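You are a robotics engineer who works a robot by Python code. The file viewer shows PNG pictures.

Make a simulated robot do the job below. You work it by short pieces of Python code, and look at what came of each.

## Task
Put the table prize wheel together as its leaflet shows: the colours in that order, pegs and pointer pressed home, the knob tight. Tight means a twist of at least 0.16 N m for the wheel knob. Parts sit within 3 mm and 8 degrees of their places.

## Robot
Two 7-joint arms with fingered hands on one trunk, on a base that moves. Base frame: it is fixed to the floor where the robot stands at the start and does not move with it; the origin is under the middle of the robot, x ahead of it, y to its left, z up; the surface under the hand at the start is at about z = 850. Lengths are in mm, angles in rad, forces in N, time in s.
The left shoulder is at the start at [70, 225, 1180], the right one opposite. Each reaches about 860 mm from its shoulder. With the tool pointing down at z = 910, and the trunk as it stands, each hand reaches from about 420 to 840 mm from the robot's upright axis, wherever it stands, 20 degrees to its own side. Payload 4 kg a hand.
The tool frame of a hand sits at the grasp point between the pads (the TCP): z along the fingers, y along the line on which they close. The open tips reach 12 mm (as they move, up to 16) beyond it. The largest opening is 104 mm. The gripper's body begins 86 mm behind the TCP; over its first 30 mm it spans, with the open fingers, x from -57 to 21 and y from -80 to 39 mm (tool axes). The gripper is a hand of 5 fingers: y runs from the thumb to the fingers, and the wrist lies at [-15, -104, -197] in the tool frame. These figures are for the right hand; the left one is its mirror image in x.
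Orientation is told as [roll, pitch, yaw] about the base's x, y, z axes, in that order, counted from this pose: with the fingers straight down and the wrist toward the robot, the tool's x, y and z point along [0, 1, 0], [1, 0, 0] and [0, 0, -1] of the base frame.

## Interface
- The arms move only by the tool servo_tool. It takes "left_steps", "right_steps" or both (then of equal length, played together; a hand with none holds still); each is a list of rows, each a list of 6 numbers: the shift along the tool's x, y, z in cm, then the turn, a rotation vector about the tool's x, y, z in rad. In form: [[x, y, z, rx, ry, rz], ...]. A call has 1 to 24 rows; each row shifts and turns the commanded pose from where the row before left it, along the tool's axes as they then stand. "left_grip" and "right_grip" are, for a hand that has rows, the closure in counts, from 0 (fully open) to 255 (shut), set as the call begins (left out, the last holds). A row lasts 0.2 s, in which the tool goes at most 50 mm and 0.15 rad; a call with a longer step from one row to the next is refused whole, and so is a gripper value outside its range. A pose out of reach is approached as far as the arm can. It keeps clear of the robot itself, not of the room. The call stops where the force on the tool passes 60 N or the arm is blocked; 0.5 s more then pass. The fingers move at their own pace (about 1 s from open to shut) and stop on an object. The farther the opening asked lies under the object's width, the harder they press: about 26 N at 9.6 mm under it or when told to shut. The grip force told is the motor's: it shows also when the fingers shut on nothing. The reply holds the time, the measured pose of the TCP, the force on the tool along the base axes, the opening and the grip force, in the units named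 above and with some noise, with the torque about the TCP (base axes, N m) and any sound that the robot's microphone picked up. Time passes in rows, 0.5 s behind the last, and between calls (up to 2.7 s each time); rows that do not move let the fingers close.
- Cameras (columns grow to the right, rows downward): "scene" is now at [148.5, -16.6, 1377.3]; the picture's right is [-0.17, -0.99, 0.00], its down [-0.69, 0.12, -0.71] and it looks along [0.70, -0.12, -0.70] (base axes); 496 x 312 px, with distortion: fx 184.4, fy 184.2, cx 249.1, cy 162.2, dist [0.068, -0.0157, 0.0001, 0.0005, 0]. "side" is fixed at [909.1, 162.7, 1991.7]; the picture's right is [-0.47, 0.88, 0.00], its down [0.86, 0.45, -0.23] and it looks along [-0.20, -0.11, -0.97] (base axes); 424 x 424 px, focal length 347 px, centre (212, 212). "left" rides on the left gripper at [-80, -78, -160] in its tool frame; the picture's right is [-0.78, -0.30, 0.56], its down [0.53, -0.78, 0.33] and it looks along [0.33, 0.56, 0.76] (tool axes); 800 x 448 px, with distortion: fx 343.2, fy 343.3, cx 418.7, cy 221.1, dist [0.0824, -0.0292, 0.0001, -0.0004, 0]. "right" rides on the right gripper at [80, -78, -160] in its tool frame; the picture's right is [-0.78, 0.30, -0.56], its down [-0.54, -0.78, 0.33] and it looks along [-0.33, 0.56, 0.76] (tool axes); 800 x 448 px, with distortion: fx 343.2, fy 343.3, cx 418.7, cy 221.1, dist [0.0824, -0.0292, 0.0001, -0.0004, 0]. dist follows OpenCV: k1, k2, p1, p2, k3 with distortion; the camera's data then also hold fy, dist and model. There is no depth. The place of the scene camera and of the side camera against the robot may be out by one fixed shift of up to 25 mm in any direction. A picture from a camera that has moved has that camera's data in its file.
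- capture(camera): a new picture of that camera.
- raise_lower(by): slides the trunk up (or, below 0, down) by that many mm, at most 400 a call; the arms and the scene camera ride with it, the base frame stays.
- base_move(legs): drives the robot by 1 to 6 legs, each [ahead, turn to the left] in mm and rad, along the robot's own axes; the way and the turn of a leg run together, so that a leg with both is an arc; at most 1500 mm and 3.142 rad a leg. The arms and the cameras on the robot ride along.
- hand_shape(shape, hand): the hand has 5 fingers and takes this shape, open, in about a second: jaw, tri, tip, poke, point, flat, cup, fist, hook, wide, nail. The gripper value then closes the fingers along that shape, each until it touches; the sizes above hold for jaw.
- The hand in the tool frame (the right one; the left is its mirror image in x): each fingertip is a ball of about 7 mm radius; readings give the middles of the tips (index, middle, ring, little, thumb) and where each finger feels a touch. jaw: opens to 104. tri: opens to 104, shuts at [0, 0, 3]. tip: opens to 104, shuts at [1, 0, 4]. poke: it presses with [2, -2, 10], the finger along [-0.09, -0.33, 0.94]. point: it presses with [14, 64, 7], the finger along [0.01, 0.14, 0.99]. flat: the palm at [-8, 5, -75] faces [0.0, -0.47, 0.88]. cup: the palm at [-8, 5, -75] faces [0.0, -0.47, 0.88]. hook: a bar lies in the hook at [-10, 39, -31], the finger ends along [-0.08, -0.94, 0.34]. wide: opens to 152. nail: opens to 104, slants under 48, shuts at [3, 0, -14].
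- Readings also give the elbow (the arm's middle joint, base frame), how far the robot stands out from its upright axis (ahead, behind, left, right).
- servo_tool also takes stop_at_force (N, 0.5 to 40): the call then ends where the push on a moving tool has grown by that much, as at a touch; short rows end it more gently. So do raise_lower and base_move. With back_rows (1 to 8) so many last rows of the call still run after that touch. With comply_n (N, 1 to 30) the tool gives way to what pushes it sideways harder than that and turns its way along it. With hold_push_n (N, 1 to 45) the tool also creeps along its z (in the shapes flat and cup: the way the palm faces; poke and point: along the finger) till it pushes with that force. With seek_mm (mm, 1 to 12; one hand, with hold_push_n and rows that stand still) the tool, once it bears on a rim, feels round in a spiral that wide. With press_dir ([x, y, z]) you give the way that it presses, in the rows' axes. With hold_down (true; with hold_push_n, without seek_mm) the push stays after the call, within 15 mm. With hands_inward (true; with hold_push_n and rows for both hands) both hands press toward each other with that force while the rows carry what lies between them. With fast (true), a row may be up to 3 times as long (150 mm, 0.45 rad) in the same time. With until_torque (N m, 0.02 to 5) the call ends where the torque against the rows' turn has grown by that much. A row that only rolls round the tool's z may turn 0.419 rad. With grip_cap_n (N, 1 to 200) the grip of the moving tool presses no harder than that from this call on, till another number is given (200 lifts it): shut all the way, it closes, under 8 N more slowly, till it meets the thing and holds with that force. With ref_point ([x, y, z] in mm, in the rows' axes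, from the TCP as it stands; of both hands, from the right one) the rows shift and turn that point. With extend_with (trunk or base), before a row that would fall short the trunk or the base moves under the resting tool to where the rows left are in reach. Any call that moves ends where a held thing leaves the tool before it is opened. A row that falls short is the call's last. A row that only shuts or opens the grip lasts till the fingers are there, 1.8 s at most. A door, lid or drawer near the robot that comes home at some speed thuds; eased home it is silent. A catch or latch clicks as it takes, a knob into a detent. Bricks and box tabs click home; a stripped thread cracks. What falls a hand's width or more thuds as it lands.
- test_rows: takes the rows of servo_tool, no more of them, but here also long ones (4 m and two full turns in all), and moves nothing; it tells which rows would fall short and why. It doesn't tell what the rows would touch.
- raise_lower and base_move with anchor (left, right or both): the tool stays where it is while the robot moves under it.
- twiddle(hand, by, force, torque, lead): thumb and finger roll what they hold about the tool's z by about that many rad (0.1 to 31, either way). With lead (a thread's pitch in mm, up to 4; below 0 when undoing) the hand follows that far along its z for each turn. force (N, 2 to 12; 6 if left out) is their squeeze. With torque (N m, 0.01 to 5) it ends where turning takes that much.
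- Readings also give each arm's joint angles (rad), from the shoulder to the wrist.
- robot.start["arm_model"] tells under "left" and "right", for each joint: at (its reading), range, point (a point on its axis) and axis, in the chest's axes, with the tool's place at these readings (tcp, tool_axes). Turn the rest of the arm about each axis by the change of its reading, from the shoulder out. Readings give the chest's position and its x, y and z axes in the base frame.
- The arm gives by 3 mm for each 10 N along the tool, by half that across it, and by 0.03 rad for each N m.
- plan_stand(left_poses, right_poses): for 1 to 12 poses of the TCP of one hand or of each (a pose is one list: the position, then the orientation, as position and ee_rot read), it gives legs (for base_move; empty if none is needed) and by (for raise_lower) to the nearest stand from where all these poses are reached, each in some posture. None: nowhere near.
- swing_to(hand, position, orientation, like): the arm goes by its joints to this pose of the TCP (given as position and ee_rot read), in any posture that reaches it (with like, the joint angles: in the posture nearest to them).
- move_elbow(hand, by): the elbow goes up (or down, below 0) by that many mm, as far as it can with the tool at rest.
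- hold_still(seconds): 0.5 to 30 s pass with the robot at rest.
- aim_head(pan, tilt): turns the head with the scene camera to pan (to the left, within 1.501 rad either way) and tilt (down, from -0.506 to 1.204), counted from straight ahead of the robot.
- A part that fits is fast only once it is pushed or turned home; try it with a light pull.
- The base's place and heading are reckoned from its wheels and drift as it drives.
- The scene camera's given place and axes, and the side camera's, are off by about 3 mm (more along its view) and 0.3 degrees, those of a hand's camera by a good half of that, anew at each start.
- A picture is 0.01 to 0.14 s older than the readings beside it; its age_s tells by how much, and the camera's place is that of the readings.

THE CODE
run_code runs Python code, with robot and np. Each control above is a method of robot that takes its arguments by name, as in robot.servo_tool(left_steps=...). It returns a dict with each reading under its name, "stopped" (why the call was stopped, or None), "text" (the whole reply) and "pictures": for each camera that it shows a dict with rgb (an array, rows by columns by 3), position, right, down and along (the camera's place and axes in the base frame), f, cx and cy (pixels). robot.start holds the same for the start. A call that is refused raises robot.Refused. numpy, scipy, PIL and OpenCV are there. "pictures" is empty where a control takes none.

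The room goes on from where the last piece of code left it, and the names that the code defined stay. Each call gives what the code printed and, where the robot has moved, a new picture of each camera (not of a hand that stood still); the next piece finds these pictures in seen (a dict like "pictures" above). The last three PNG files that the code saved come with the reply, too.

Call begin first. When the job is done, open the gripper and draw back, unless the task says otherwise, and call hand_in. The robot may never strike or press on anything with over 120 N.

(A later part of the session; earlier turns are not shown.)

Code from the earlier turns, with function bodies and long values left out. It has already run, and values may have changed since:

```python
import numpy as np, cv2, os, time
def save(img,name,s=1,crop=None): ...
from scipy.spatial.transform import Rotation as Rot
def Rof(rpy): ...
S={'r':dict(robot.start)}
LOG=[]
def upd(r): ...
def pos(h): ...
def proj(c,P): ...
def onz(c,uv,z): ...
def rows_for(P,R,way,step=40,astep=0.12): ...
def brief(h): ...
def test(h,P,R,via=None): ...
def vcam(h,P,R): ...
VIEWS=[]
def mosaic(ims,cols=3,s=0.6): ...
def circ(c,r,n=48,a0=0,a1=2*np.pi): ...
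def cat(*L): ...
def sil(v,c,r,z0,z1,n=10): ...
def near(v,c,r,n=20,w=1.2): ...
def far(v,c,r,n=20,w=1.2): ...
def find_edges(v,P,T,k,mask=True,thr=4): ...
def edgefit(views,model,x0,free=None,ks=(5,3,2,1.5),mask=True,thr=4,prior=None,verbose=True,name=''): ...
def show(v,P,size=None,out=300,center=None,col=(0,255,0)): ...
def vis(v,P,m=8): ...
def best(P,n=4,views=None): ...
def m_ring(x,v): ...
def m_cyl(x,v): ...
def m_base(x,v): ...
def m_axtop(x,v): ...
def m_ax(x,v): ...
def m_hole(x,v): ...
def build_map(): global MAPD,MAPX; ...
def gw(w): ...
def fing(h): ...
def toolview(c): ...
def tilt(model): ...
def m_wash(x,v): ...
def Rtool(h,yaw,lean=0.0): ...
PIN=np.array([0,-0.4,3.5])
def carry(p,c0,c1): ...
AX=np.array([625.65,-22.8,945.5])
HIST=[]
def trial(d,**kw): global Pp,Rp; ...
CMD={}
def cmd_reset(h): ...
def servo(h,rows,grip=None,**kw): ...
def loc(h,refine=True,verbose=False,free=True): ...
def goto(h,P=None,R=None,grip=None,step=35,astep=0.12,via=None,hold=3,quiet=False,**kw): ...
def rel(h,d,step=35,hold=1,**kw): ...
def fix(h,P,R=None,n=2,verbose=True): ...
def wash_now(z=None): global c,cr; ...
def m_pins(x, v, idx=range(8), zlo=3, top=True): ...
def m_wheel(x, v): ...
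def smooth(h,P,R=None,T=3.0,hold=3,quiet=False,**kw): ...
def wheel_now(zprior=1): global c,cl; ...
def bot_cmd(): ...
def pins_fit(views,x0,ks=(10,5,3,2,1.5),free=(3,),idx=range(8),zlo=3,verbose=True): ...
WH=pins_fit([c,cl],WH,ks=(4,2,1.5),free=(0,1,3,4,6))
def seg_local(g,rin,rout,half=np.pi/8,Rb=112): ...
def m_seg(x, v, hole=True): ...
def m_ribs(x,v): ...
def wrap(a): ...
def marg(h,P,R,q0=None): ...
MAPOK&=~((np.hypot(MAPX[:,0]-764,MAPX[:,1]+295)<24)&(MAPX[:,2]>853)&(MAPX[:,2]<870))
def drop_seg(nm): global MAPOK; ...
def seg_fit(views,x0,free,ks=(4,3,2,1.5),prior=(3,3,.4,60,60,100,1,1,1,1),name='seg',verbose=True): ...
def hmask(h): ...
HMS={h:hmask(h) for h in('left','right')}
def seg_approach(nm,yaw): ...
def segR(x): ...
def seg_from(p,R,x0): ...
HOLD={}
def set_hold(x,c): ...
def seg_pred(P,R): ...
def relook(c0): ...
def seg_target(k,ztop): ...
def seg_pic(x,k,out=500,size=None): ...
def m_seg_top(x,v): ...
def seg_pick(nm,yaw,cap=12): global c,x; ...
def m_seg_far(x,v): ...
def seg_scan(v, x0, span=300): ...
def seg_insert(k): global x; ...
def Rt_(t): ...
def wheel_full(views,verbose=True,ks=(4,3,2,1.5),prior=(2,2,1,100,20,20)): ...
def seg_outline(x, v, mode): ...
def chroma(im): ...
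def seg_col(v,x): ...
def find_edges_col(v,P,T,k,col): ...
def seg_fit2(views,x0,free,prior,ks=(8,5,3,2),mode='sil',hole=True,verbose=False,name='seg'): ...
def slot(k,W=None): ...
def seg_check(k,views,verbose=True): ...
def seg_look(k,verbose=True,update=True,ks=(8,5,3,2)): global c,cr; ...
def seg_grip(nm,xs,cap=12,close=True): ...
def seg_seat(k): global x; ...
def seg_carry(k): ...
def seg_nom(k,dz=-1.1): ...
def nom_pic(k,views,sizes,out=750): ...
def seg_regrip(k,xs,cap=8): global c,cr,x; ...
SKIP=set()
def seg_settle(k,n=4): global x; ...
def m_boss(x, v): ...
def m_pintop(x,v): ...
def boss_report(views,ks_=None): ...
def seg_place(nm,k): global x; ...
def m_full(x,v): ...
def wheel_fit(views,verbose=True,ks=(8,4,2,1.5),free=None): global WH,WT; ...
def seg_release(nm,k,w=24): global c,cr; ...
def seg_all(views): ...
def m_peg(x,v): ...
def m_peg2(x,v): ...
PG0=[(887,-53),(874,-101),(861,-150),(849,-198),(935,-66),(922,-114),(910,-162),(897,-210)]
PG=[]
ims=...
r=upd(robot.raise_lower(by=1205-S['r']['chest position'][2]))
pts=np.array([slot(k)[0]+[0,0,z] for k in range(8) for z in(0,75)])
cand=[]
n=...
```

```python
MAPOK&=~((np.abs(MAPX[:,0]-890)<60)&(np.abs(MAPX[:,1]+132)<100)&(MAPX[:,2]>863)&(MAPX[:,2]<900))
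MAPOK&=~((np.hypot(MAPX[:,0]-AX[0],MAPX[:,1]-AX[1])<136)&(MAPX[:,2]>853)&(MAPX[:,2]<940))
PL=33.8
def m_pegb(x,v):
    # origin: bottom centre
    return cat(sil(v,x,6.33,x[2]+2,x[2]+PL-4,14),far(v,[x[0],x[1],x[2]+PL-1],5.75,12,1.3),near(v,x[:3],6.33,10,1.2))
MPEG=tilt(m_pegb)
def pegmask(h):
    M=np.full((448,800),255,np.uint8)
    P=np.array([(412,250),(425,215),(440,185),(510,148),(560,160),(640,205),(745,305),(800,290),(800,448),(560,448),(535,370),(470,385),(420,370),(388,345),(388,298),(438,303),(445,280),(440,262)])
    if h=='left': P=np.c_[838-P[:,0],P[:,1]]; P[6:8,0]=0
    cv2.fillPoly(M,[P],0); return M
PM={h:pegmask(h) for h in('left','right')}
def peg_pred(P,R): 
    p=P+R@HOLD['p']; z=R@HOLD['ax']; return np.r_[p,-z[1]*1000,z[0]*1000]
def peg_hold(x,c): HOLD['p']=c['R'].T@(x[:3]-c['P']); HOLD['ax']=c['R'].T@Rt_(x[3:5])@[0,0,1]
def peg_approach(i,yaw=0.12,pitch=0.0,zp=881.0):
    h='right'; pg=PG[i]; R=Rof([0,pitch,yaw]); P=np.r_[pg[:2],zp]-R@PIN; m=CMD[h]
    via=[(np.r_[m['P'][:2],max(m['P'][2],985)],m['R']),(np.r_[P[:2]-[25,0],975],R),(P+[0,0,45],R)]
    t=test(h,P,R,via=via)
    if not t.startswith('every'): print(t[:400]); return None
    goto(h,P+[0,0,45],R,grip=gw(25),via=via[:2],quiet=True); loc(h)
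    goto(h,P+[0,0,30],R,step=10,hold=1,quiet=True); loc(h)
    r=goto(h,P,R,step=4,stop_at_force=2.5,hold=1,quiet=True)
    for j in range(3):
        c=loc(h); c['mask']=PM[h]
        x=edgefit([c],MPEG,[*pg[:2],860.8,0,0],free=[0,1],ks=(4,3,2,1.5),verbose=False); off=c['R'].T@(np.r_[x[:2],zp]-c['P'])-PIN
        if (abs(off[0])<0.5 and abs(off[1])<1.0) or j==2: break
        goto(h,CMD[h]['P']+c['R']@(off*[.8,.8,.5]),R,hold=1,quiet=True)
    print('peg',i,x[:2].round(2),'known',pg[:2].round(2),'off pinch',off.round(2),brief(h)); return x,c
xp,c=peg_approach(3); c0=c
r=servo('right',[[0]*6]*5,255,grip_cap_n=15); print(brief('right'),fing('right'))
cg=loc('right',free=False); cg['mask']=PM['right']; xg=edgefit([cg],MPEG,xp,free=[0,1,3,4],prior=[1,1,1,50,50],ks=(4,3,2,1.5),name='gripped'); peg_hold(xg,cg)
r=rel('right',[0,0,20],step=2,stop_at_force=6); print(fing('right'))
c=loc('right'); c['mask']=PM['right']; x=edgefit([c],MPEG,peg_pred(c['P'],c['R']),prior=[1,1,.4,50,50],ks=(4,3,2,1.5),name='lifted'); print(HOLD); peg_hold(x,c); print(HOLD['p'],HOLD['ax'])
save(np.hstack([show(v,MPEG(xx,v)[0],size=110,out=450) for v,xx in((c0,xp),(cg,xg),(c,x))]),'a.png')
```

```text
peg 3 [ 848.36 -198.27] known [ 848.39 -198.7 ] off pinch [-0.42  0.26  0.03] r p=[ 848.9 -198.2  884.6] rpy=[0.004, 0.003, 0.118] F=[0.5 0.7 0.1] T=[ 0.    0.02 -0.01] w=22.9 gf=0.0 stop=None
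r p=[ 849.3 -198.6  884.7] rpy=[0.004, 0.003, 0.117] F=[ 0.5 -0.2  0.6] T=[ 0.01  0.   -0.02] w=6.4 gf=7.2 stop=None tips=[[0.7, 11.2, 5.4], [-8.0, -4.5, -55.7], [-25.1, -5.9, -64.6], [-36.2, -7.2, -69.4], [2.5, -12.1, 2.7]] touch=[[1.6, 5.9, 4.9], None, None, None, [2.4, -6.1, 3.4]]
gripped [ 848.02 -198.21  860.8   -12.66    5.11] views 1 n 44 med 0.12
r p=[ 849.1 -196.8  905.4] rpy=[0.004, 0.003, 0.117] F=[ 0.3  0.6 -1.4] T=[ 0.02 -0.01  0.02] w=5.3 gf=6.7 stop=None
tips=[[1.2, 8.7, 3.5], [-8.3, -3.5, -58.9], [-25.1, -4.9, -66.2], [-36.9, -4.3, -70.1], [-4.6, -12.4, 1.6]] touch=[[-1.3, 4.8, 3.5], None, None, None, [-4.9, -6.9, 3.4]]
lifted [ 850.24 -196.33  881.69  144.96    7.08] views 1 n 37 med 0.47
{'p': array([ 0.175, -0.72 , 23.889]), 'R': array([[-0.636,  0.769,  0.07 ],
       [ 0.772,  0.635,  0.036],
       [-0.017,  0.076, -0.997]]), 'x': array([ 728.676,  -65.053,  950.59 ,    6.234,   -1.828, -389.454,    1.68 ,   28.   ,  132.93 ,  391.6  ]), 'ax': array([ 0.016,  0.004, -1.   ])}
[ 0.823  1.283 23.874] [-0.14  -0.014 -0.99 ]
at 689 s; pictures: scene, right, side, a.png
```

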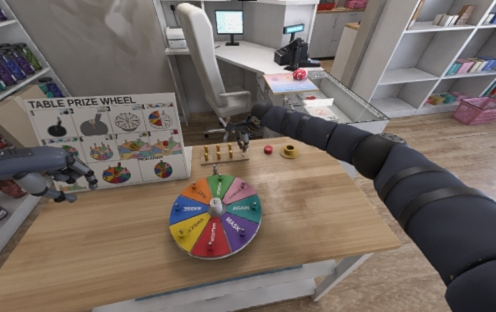

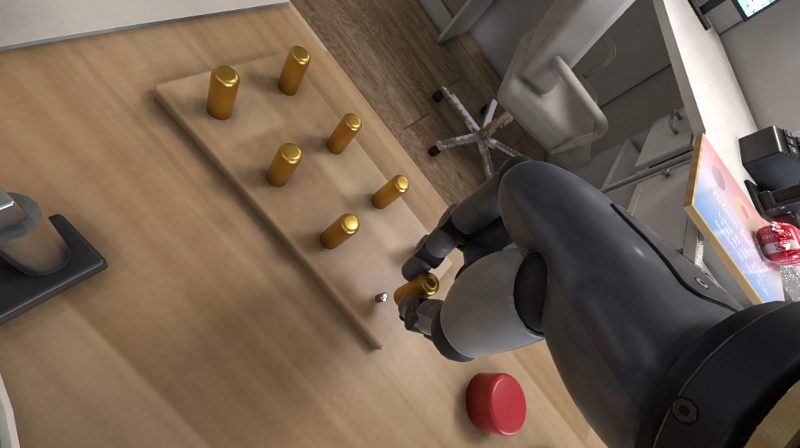

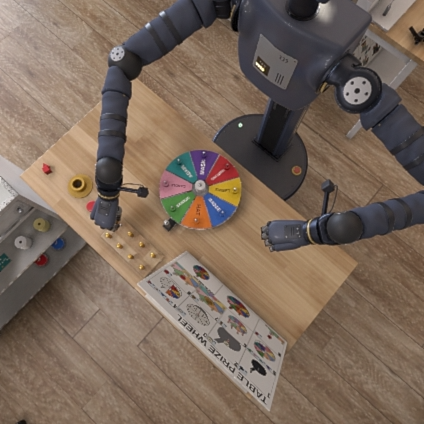

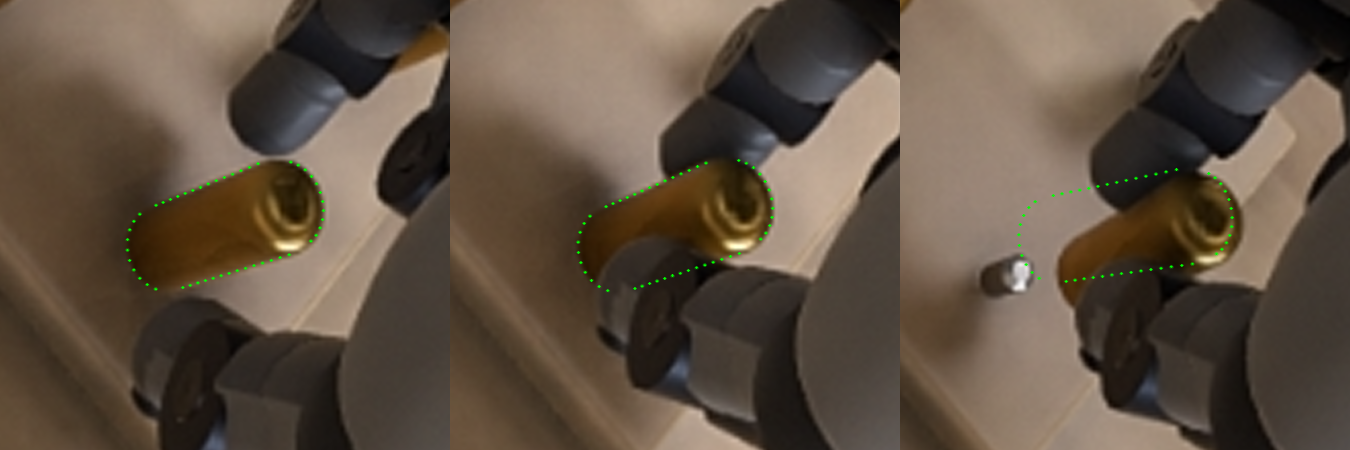

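```python
smooth('right',[820,-190,965],None,T=1.6,hold=0,quiet=True); smooth('right',[690,-140,985],Rof([0,0,0.3]),T=2.4); print(fing('right'))
P,R=[720,90,1000],[-0.1,-0.4,-1.15]; vc=vcam('left',P,R); print(proj(vc,[690,-140,975]),np.linalg.norm(vc['position']-[690,-140,975]),test('left',P,R)[:50])
goto('left',P,R,quiet=True); cl=loc('left',verbose=True); c=loc('right',verbose=True); c['mask']=PM['right']
save(np.hstack([show(v,[c['P']+[0,0,-6]],size=s,out=700,col=None) for v,s in((c,130),(cl,100))]),'a.png')
```

```text
r p=[ 847.1 -195.5  911.7] rpy=[0.006, 0.003, 0.118] F=[-0.7  0.1 -0.5] T=[0.02 0.02 0.  ] w=0.0 gf=7.2 stop=stopped in row 4 (right hand): the held thing left the tool; the commanded pose is now the measured one
r p=[ 691.  -140.4  985.5] rpy=[-0.004, -0.004, 0.297] F=[ 0.2 -0.5 -0.1] T=[-0.02  0.    0.02] w=0.0 gf=15.2 stop=None
tips=[[1.7, 1.9, 2.5], [-8.4, -4.3, -47.7], [-24.6, -6.9, -55.5], [-36.0, -7.9, -62.4], [-3.3, -8.4, 3.8]] touch=None
[[523.998  96.197]] 370.329022374349 every row is in reach
left fingertips at the last 
l loc [719.65  88.1  999.39] [-0.0972, -0.399, -1.1542] d [-0.34  0.18 -0.34] n 36 sd [0.22 0.13 0.18]
r loc [ 689.99 -139.76  985.68] [-0.0044, -0.0039, 0.2977] d [ 0.16  0.17 -0.12] n 61 sd [0.19 0.15 0.23]
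at 697 s; pictures: scene, right, left, side, a.png
```

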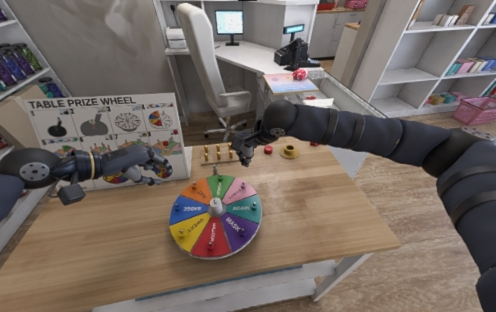

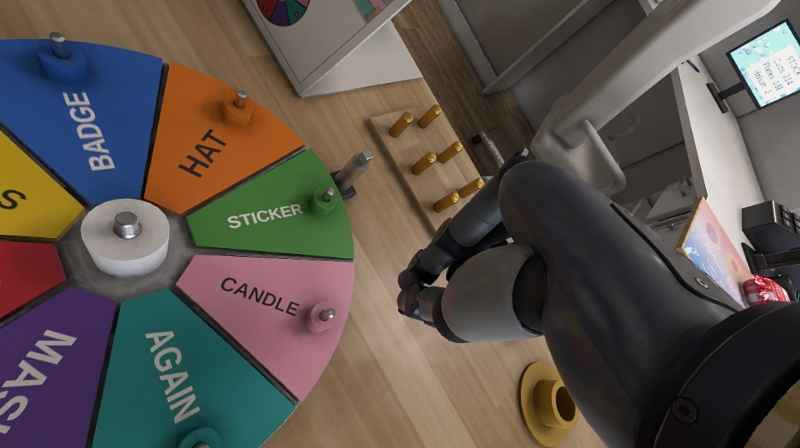

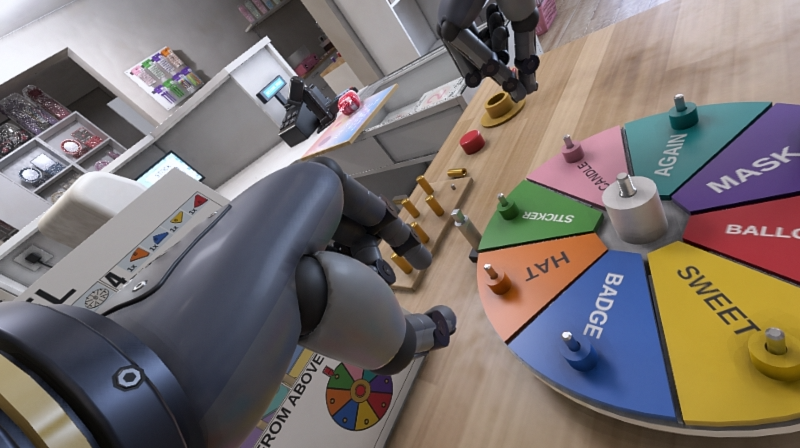

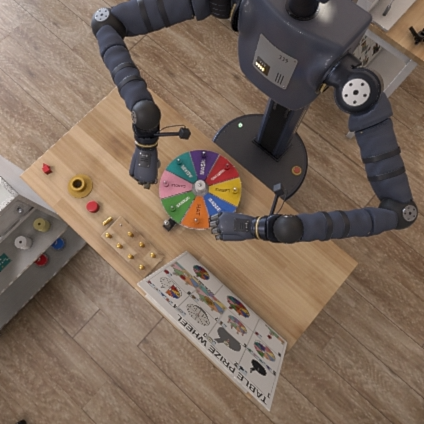

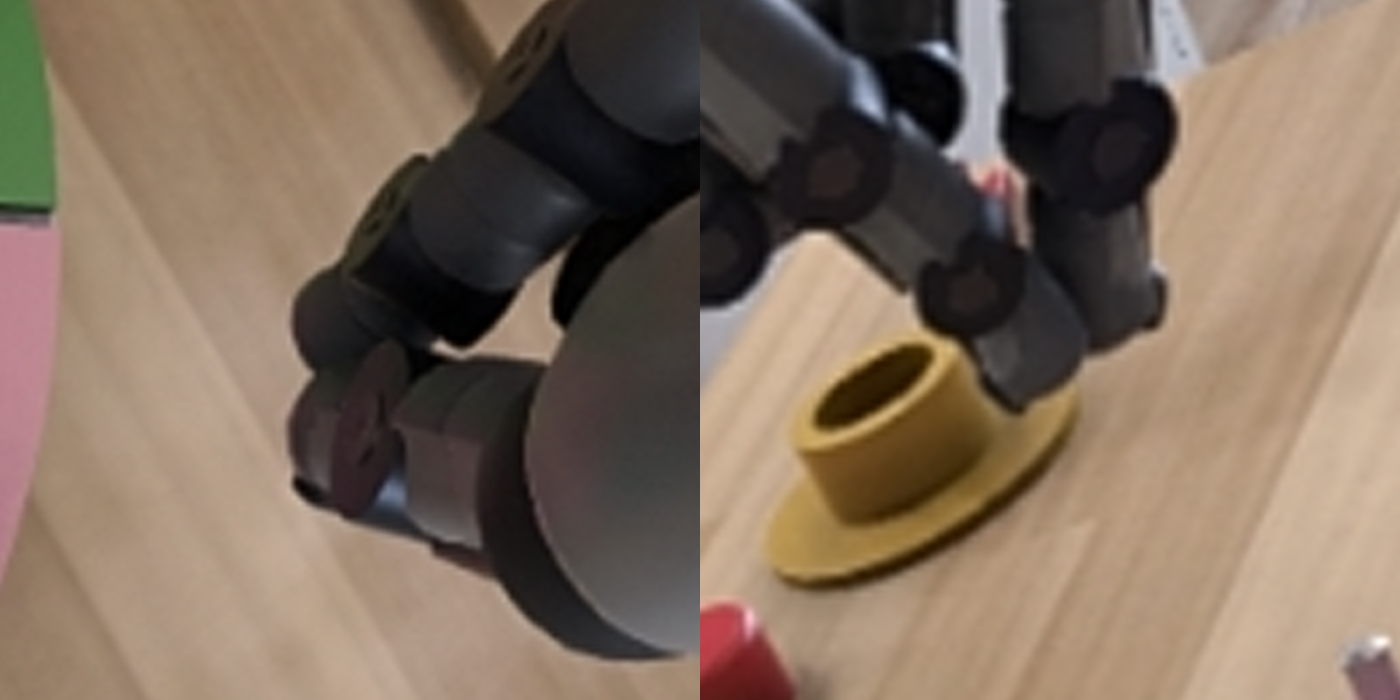

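```python
def goto(h,P=None,R=None,grip=None,step=35,astep=0.12,via=None,hold=3,quiet=False,**kw):
    m=CMD[h]
    if P is None: P=m['P']
    if R is None: R=m['R']
    R=np.array(R,float); P=np.array(P,float)
    if R.shape==(3,): R=Rof(R)
    rows=rows_for(m['P'],m['R'],(via or [])+[(P,R)],step,astep)+[[0]*6]*hold
    for i in range(0,len(rows),24):
        r=servo(h,rows[i:i+24],grip,**kw)
        if r['stopped']: break
    if not quiet or r['stopped']: print(brief(h))
    if r['stopped'] and 'left the tool' in r['stopped']: raise RuntimeError('held thing lost')
    return r
old=[v for v in HIST if v['hand']=='right'][-2]
p0=old['P']+old['R']@[-3,-5,23]
xo=edgefit([old],MPEG,np.r_[p0,-100,200],prior=[3,3,.5,200,200],ks=(8,5,3,2),name='old'); print(old['R'].T@(xo[:3]-old['P']),old['R'].T@Rt_(xo[3:5])@[0,0,1])
servo('right',[[0]*6]*2,gw(25))
FV=[]
for P,R in [([820,-260,980],[0,0.1,0.1]),([850,-290,960],[0.2,0.1,-0.4])]:
    goto('right',P,R,quiet=True); v=loc('right',verbose=True); FV.append(v)
save(np.hstack([show(old,MPEG(xo,old)[0],size=110,out=480)]+[show(v,[[855,-220,865]],size=150,out=480,col=None) for v in FV]),'a.png')
```

```text
old [ 842.73 -201.23  882.56   41.08  288.  ] views 1 n 38 med 0.16
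[-3.152 -6.754 23.018] [-0.07   0.274 -0.959]
r loc [ 820.63 -260.04  978.96] [0.0018, 0.0994, 0.1056] d [-0.64 -0.16  0.25] n 100 sd [0.16 0.18 0.25]
r loc [ 848.95 -290.05  961.53] [0.2, 0.1071, -0.4013] d [-0.03 -0.08  0.19] n 83 sd [0.19 0.21 0.32]
at 704 s; pictures: scene, right, side, a.png
```

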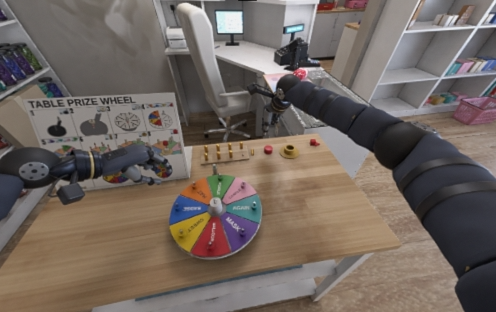

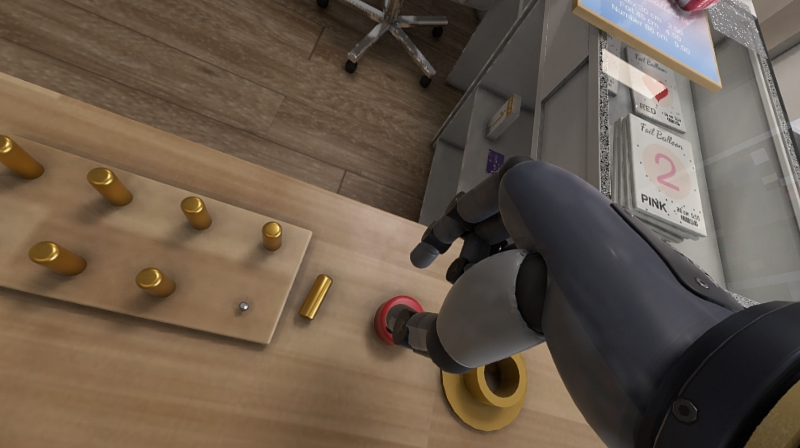

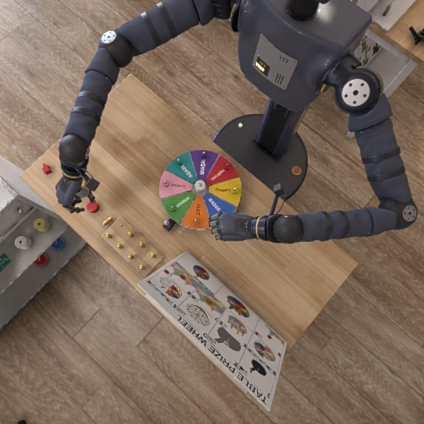

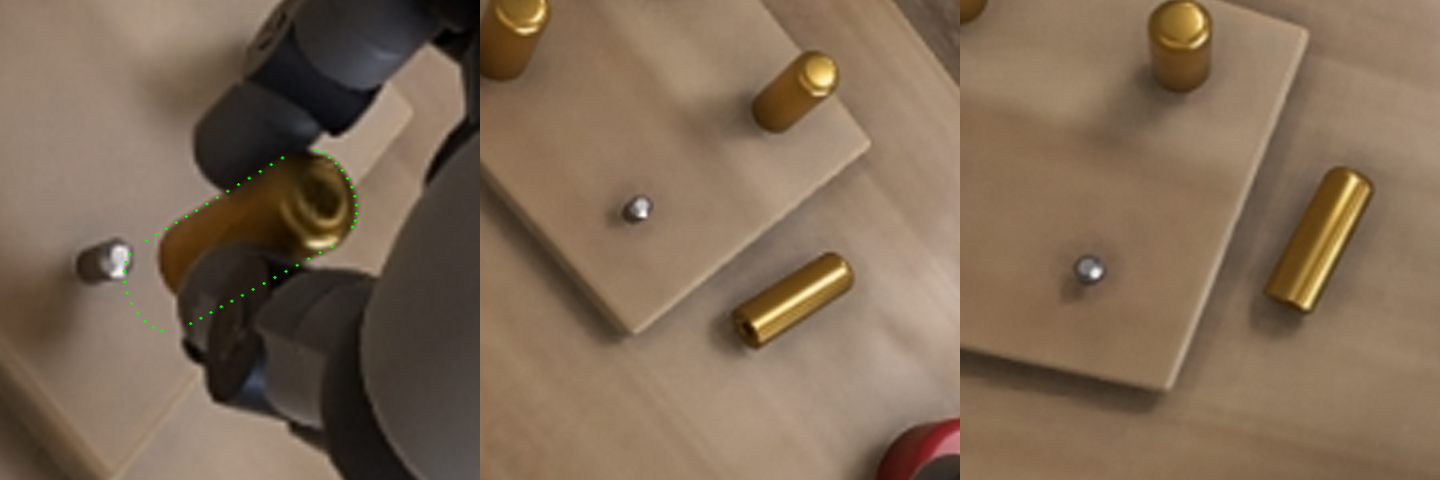

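```python
def m_lying(x,v):
    # x: centre xy, heading(mrad) from open end to closed end
    a=x[2]/1000; d=np.array([np.cos(a),np.sin(a),0]); C=np.array([x[0],x[1],x[3]]); Rl=np.array([np.cross([0,0,1],d),[0,0,1],d]).T
    vv={'position':Rl.T@(v['position']-C)}; 
    P,T=cat(sil(vv,[0,0],6.33,-14,13,12),circ([0,0,-PL/2],6.33,16),far(vv,[0,0,PL/2-1],5.75,8,1.0))
    return P@Rl.T+C,T@Rl.T
p=onz(FV[1],(317,297),857.2)[0]
for v in FV: LY=edgefit([v],m_lying,[p[0],p[1],-330,857.2],free=[0,1,2],ks=(8,4,2,1.5),name='lying')
def peg_state(name,prior=(2,2,.6,150,150),ks=(6,4,3,2,1.5),views=None):
    global c
    c=loc('right',free=False); c['mask']=PM['right']; x=edgefit([c]+(views or []),MPEG,peg_pred(c['P'],c['R']),prior=prior,ks=ks,verbose=False); peg_hold(x,c); r=LOG[-1]
    print(name,'bottom',x[:3].round(1),'tilt',x[3:].round(0),'in tool',HOLD['p'].round(2),HOLD['ax'].round(3),'gf',r['right_grip_force'],'tips',r['right_fingertips'][0],r['right_fingertips'][4],'touch',(r.get('right_touch') or [0]*5)[::4])
    IMS.append(show(c,MPEG(x,c)[0],size=110,out=350,center=c['P']+[0,0,-6])); return x
xp,c=peg_approach(2); peg_hold(xp,c); IMS=[]
r=servo('right',[[0]*6]*6,255,grip_cap_n=3.5); x=peg_state('gripped')
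rel('right',[0,0,4],step=2,quiet=True); x=peg_state('up 4')
upd(robot.hold_still(seconds=2)); x=peg_state('wait')
save(mosaic(IMS,4,1),'a.png')
```

```text
lying [ 862.71 -245.85 -239.46  857.2 ] views 1 n 40 med 0.38
lying [ 858.75 -246.87 -454.22  857.2 ] views 1 n 42 med 0.66
peg 2 [ 860.7  -149.85] known [ 860.89 -150.32] off pinch [ 0.82 -0.86 -0.92] r p=[ 861.8 -150.9  882.8] rpy=[0.001, 0.002, 0.12] F=[ 0.2 -0.3  0.9] T=[ 0.04 -0.01  0.02] w=24.8 gf=0.0 stop=None
gripped bottom [ 860.4 -149.8  860.9] tilt [-7. 36.] in tool [ 0.76 -1.43 22.69] [ 0.003  0.036 -0.999] gf 3.2 tips [0.7, 10.2, 5.4] [0.3, -12.1, 2.2] touch [[0.4, 6.4, 5.4], [0.4, -5.1, 4.1]]
up 4 bottom [ 860.5 -150.   864.9] tilt [-23.  44.] in tool [ 0.54 -1.77 22.57] [ 0.016  0.045 -0.999] gf 3.9 tips [0.7, 10.2, 5.4] [0.3, -12.1, 2.2] touch [[0.2, 5.8, 5.8], [-0.2, -5.9, 4.3]]
wait bottom [ 860.5 -149.9  864.8] tilt [-23.  43.] in tool [ 0.6  -1.81 22.46] [ 0.016  0.044 -0.999] gf 4.1 tips [0.7, 10.2, 5.4] [0.3, -12.1, 2.2] touch [[-0.2, 6.9, 5.0], [-0.3, -6.0, 3.6]]
at 715 s; pictures: scene, right, side, a.png
```

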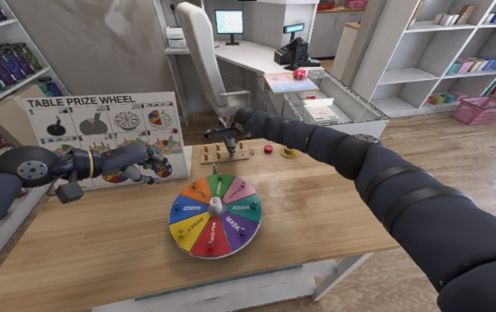

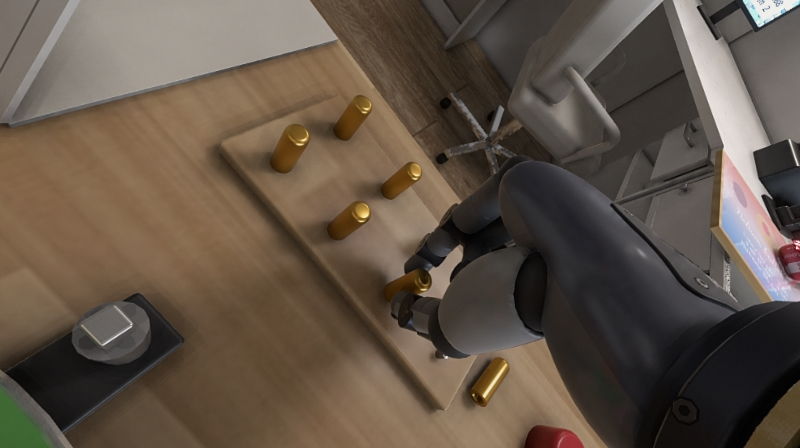

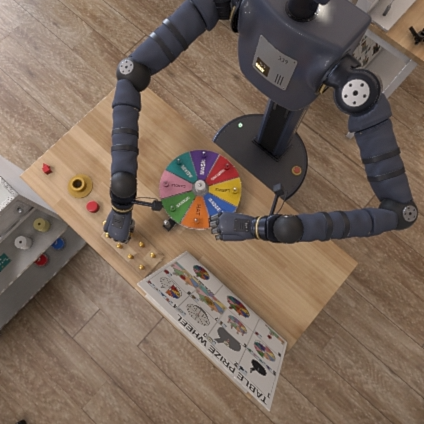

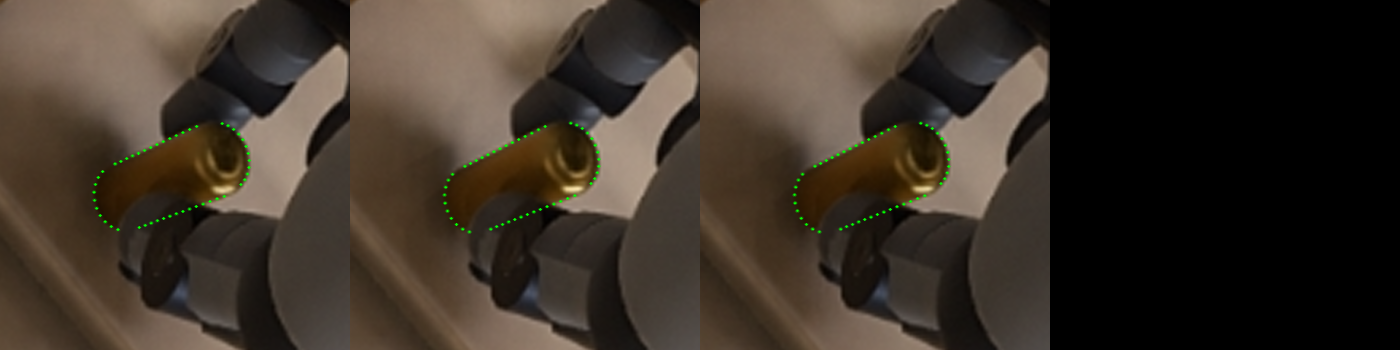

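```python
IMS=[]
rel('right',[0,0,5],step=2,quiet=True); x=peg_state('up 9')
rel('right',[0,0,5],step=2,quiet=True); x=peg_state('up 14')
for i in range(2): upd(robot.hold_still(seconds=2.5)); x=peg_state('wait')
save(mosaic(IMS,4,1),'a.png')
```

```text
up 9 bottom [ 859.3 -150.   870.9] tilt [-24.  45.] in tool [ 0.6  -1.89 22.36] [ 0.018  0.046 -0.999] gf 3.7 tips [0.7, 10.2, 5.4] [0.3, -12.1, 2.2] touch [[0.0, 6.0, 5.0], [-0.3, -6.6, 3.6]]
up 14 bottom [ 859.8 -149.5  875.6] tilt [-22.  51.] in tool [ 1.29 -1.97 22.3 ] [ 0.015  0.052 -0.999] gf 3.0 tips [0.7, 10.2, 5.4] [1.2, -12.1, 3.1] touch [[0.9, 5.6, 4.9], [0.7, -5.7, 3.5]]
wait bottom [ 859.9 -149.9  875.9] tilt [-30.  50.] in tool [ 0.61 -1.94 22.14] [ 0.023  0.052 -0.998] gf 3.4 tips [0.7, 10.2, 5.4] [-0.5, -11.7, 3.3] touch [[0.8, 7.2, 5.3], [0.1, -5.6, 3.7]]
wait bottom [ 859.9 -149.3  876. ] tilt [-25.  17.] in tool [ 1.05 -1.86 22.09] [ 0.022  0.018 -1.   ] gf 3.6 tips [0.7, 10.2, 5.4] [-0.1, -12.7, 4.3] touch [[0.2, 5.6, 5.0], [1.6, -7.3, 4.1]]
at 722 s; pictures: scene, right, side, a.png
```

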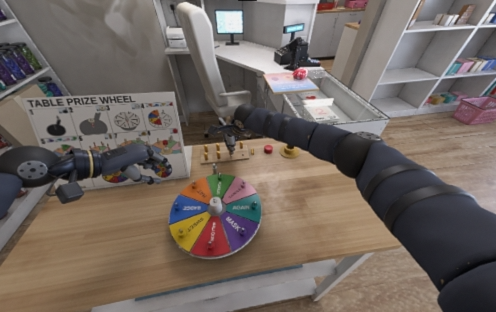

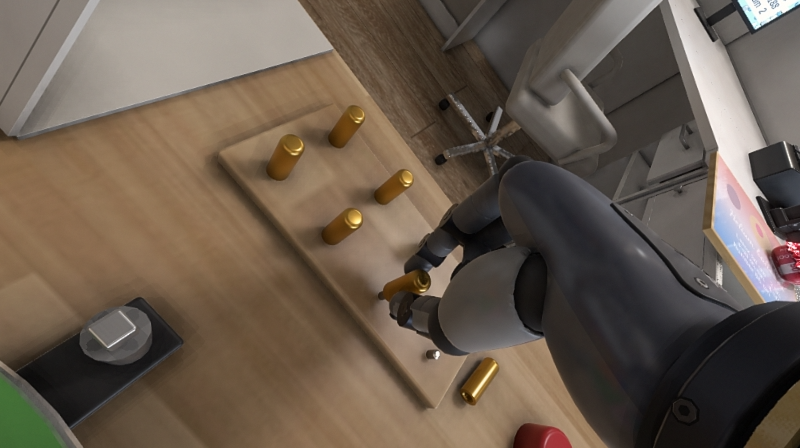

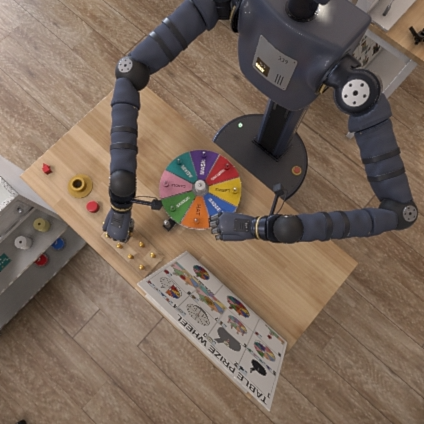

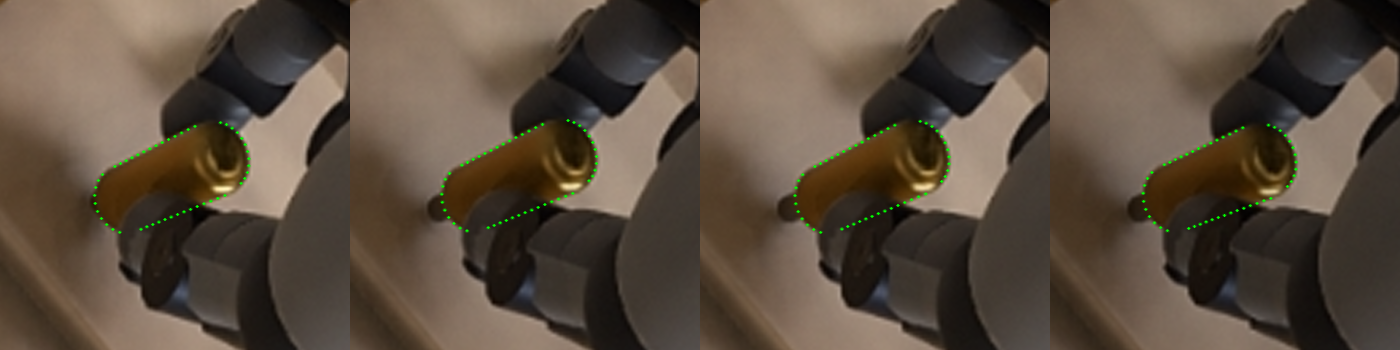

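```python
def peg_target(k,zb,yaw):
    p,a=slot(k); R0_=Rof([0,0,yaw]); ax=R0_@HOLD['ax']; w=np.cross(ax,[0,0,1]); w=w/np.linalg.norm(w)*np.arccos(np.clip(ax[2],-1,1))
    R=Rot.from_rotvec(w).as_matrix()@R0_
    return np.r_[PINXY if PINXY is not None else p[:2],zb]-R@HOLD['p'],R
PINXY=None
def peg_look(k,update=True,smooth_=0.6,ks=(5,3,2,1.5),free=True):
    global c,cl
    c=loc('right',free=free); c['mask']=PM['right']; cl=loc('left'); cl['mask']=HMS['left']; x0=peg_pred(c['P'],c['R'])
    x=edgefit([c,cl],MPEG,x0,prior=(1.5,1.5,1,80,80),ks=ks,verbose=False)
    SKIP.add(k); wheel_fit([c,cl],verbose=False); SKIP.discard(k); p,a=slot(k)
    if update: peg_hold(x0+smooth_*(x-x0),c)
    print(f"   zb={x[2]:.1f} off={(x[:2]-p[:2]).round(2)} tilt={x[3:5].round(0)} ph={WH[3]:.0f} intool={(c['R'].T@(x[:3]-c['P'])).round(2)} F={np.array(S['r']['right_wrist_force'])} gf={S['r']['right_grip_force']} n={c['nin']},{cl['nin']}")
    return x
def peg_pic(x,k,out=450):
    P=np.vstack([MPEG(x,c)[0]]); pin=lambda v:m_pintop(slot(k)[0]+[0,0,31.1],v)[0]
    return np.hstack([show(v,np.vstack([MPEG(x,v)[0],pin(v)]),out=out,size=s,center=x[:3]+[0,0,8]) for v,s in((c,120),(cl,80))])
def peg_carry(k,yaw):
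    m=CMD['right']; P,R=peg_target(k,948,yaw)
    t=test('right',peg_target(k,910,yaw)[0],R,via=[(np.r_[m['P'][:2]-[10,0],P[2]],m['R']),(P,R)])
    if not t.startswith('every'): print(t[:400]); return None
    smooth('right',m['P']+[-3,0,30],None,T=1.0,hold=0,quiet=True)
    smooth('right',np.r_[m['P'][:2]-[25,0],P[2]+6],None,T=1.2,hold=0,quiet=True)
    smooth('right',P+[0,0,6],R,T=2.6,quiet=True); loc('right')
    goto('right',*peg_target(k,940,yaw),step=6,hold=2,quiet=True); x=peg_look(k,smooth_=0.8,ks=(8,5,3,2,1.5))
    goto('right',*peg_target(k,932,yaw),step=4,hold=2,quiet=True); x=peg_look(k)
    return x
x=peg_carry(7,0.4); save(peg_pic(x,7,600),'a.png')
```

```text
zb=937.6 off=[ 1.39 -0.05] tilt=[8. 1.] ph=-408 intool=[ 0.04 -0.79 23.79] F=[ 0.6 -0.8 -0.5] gf=3.7 n=36,35
   zb=931.1 off=[-0.72 -0.92] tilt=[-1.  9.] ph=-408 intool=[-0.11 -0.69 24.22] F=[-0.2  0.  -0.2] gf=3.4 n=36,41
at 730 s; pictures: scene, right, side, a.png
```

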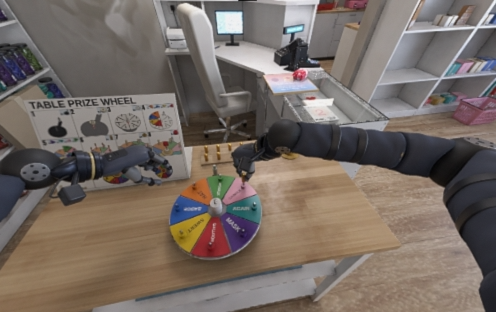

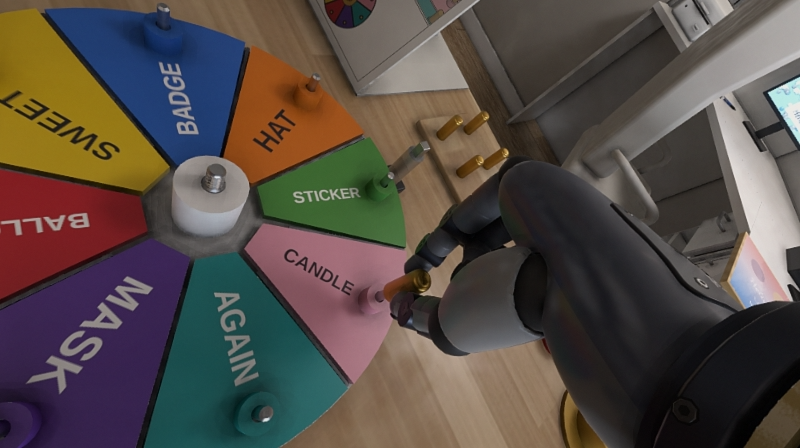

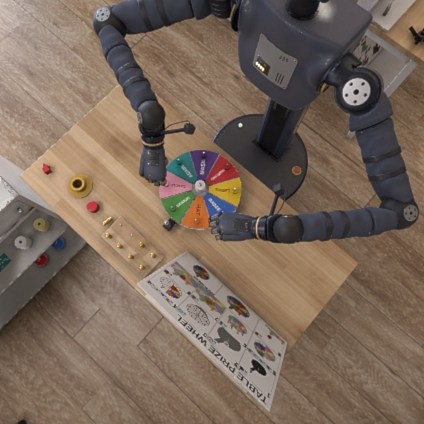

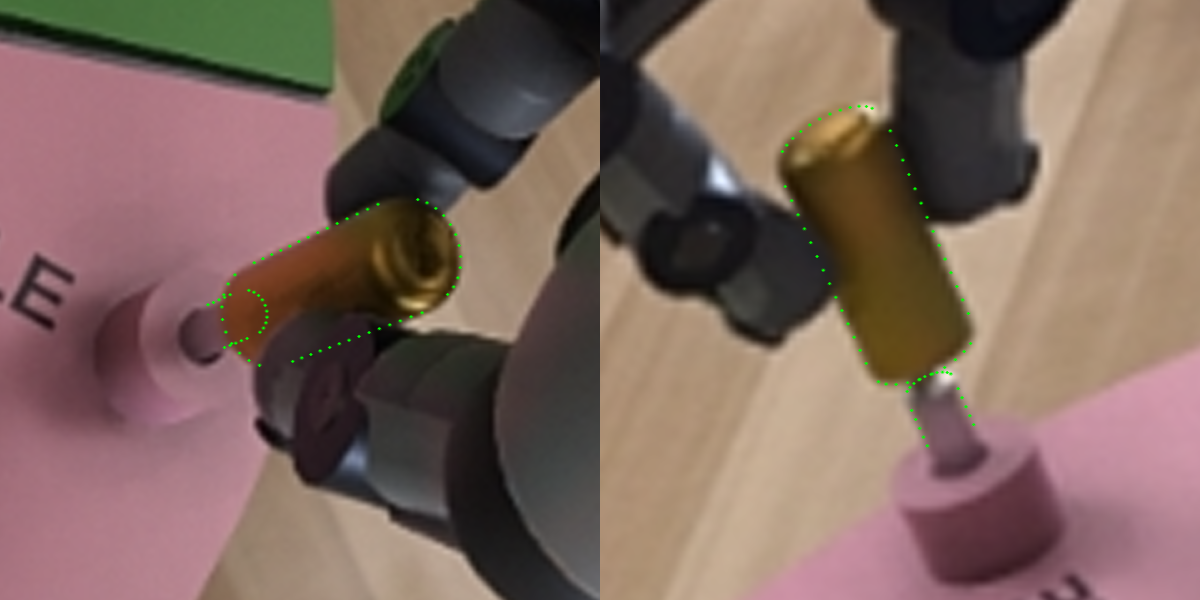

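```python
def peg_align(k,yaw,n=5):
    global x
    for i in range(n):
        zb=928.6+0.7*(i%2); goto('right',*peg_target(k,zb,yaw),step=3,hold=1,quiet=True); x=peg_look(k,smooth_=0.4)
        P,R=peg_target(k,zb,yaw)
        if np.linalg.norm((CMD['right']['P']-P)[:2])<0.4 and np.linalg.norm((x[:2]-slot(k)[0][:2]))<0.7: return True
    return False
def peg_down(k,yaw,zs):
    global x
    z0=HOLD['p'][2]; R=CMD['right']['R']
    for zb in zs:
        P=np.r_[slot(k)[0][:2],zb]-R@HOLD['p']
        r=goto('right',P,R,step=1.5,hold=1,stop_at_force=2.0,quiet=True); x=peg_look(k,update=False,free=False); IMS.append(peg_pic(x,k,350))
        it=c['R'].T@(x[:3]-c['P'])
        if r['stopped'] or it[2]<z0-1.3 or np.abs(x[3:5]).max()>90: return False
    return True
IMS=[]; peg_align(7,0.4); print(peg_down(7,0.4,(925,922,919,916,913.5))); save(mosaic(IMS,2,1),'a.png')
```

```text
zb=927.9 off=[-0.38  0.33] tilt=[1. 6.] ph=-408 intool=[ 0.06 -0.84 23.87] F=[-0.1  0.   0.2] gf=3.6 n=32,34
   zb=925.2 off=[0.07 0.08] tilt=[-5.  2.] ph=-409 intool=[ 0.02 -0.9  23.62] F=[0.4 0.5 0. ] gf=3.5 n=21,35
   zb=923.3 off=[ 0.09 -0.02] tilt=[ 3. 25.] ph=-404 intool=[ 0.24 -1.24 23.55] F=[-0.5 -0.5  1.9] gf=4.0 n=30,36
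   zb=921.4 off=[0.04 0.01] tilt=[-8. 13.] ph=-400 intool=[-0.01 -1.13 23.16] F=[1.2 0.3 3.7] gf=3.5 n=28,40
   zb=918.7 off=[0.04 0.01] tilt=[-31.  -8.] ph=-397 intool=[-0.71 -0.7  22.99] F=[ 0.3 -0.5  2.9] gf=4.0 n=31,36
r p=[ 668.7 -126.6  939.9] rpy=[0.018, -0.025, 0.403] F=[ 0.4 -0.1  1.1] T=[ 0.01 -0.02  0.05] w=4.4 gf=3.5 stop=stopped in row 3 (right hand): the force on the tool changed by as much as was asked; the commanded pose now lies on the row's line, as far along as the tool got
   zb=917.7 off=[-0.03  0.03] tilt=[-17.   4.] ph=-389 intool=[-0.21 -0.59 22.97] F=[ 0.4 -0.1  1.1] gf=3.5 n=28,32
False
at 736 s; pictures: scene, right, side, a.png
```

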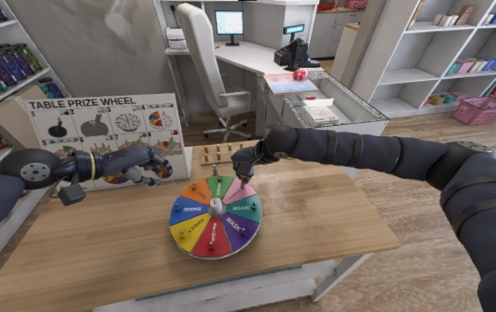

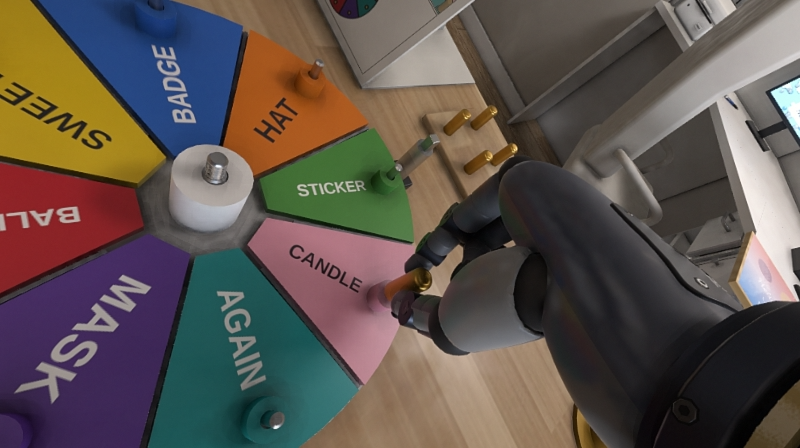

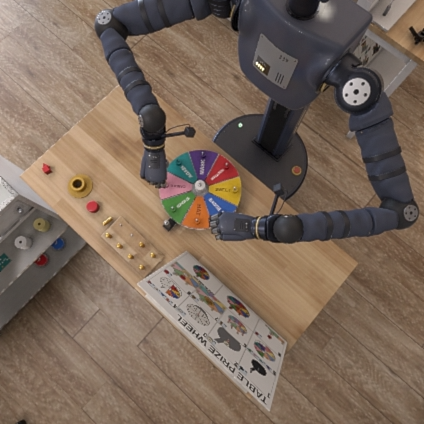

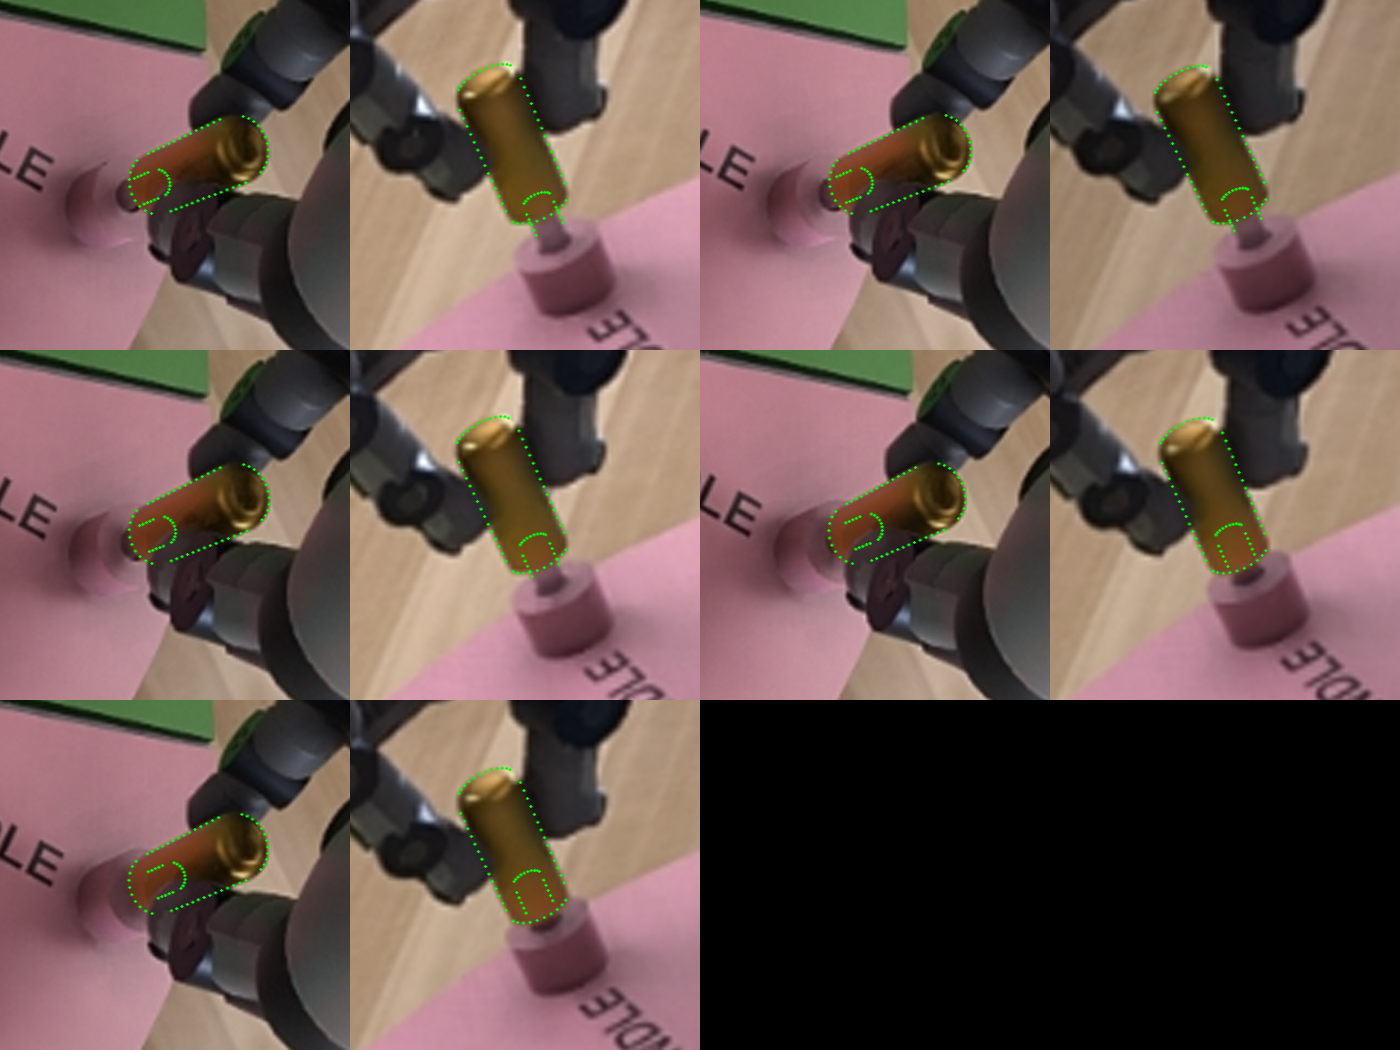

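```python
IMS=[]; R=CMD['right']['R']
servo('right',[[0]*6]*2,255,grip_cap_n=7); x=peg_look(7,update=False,free=False)
for zb in (914.5,912,910):
    P=np.r_[slot(7)[0][:2],zb]-R@HOLD['p']
    r=goto('right',P,R,step=1,hold=2,stop_at_force=7,quiet=True); x=peg_look(7,update=False,free=False); IMS.append(peg_pic(x,7,350))
    print([k+': '+str(v) for k,v in r.items() if 'sound' in k or 'mean' in k])
    if r['stopped']: break
save(mosaic(IMS,2,1),'a.png')
```

```text
zb=917.5 off=[-0.01  0.05] tilt=[-21.  13.] ph=-389 intool=[-0.24 -0.73 22.99] F=[ 0.2 -0.7  0.5] gf=6.9 n=22,35
   zb=917.8 off=[-0.08  0.26] tilt=[-38.   7.] ph=-385 intool=[-0.28 -1.09 22.01] F=[-0.4 -1.   4.4] gf=7.0 n=29,34
['left_mean force: [0.44, -0.64, -0.26]', 'right_mean force: [0.36, -1.39, 3.7]']
   zb=917.3 off=[-0.12  0.33] tilt=[-21.  10.] ph=-379 intool=[ 0.1  -1.06 21.75] F=[ 0.3 -0.2  5.9] gf=7.1 n=25,35
['left_mean force: [0.01, -0.39, -0.32]', 'right_mean force: [0.36, -0.82, 5.97]']
   zb=916.3 off=[-0.08  0.17] tilt=[-12.  14.] ph=-373 intool=[ 0.12 -0.96 21.82] F=[-1.1 -0.3  7.9] gf=6.8 n=31,32
['left_mean force: [0.14, -0.22, -0.31]', 'right_mean force: [-0.05, -0.54, 8.4]']
at 740 s; pictures: scene, side, a.png
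```

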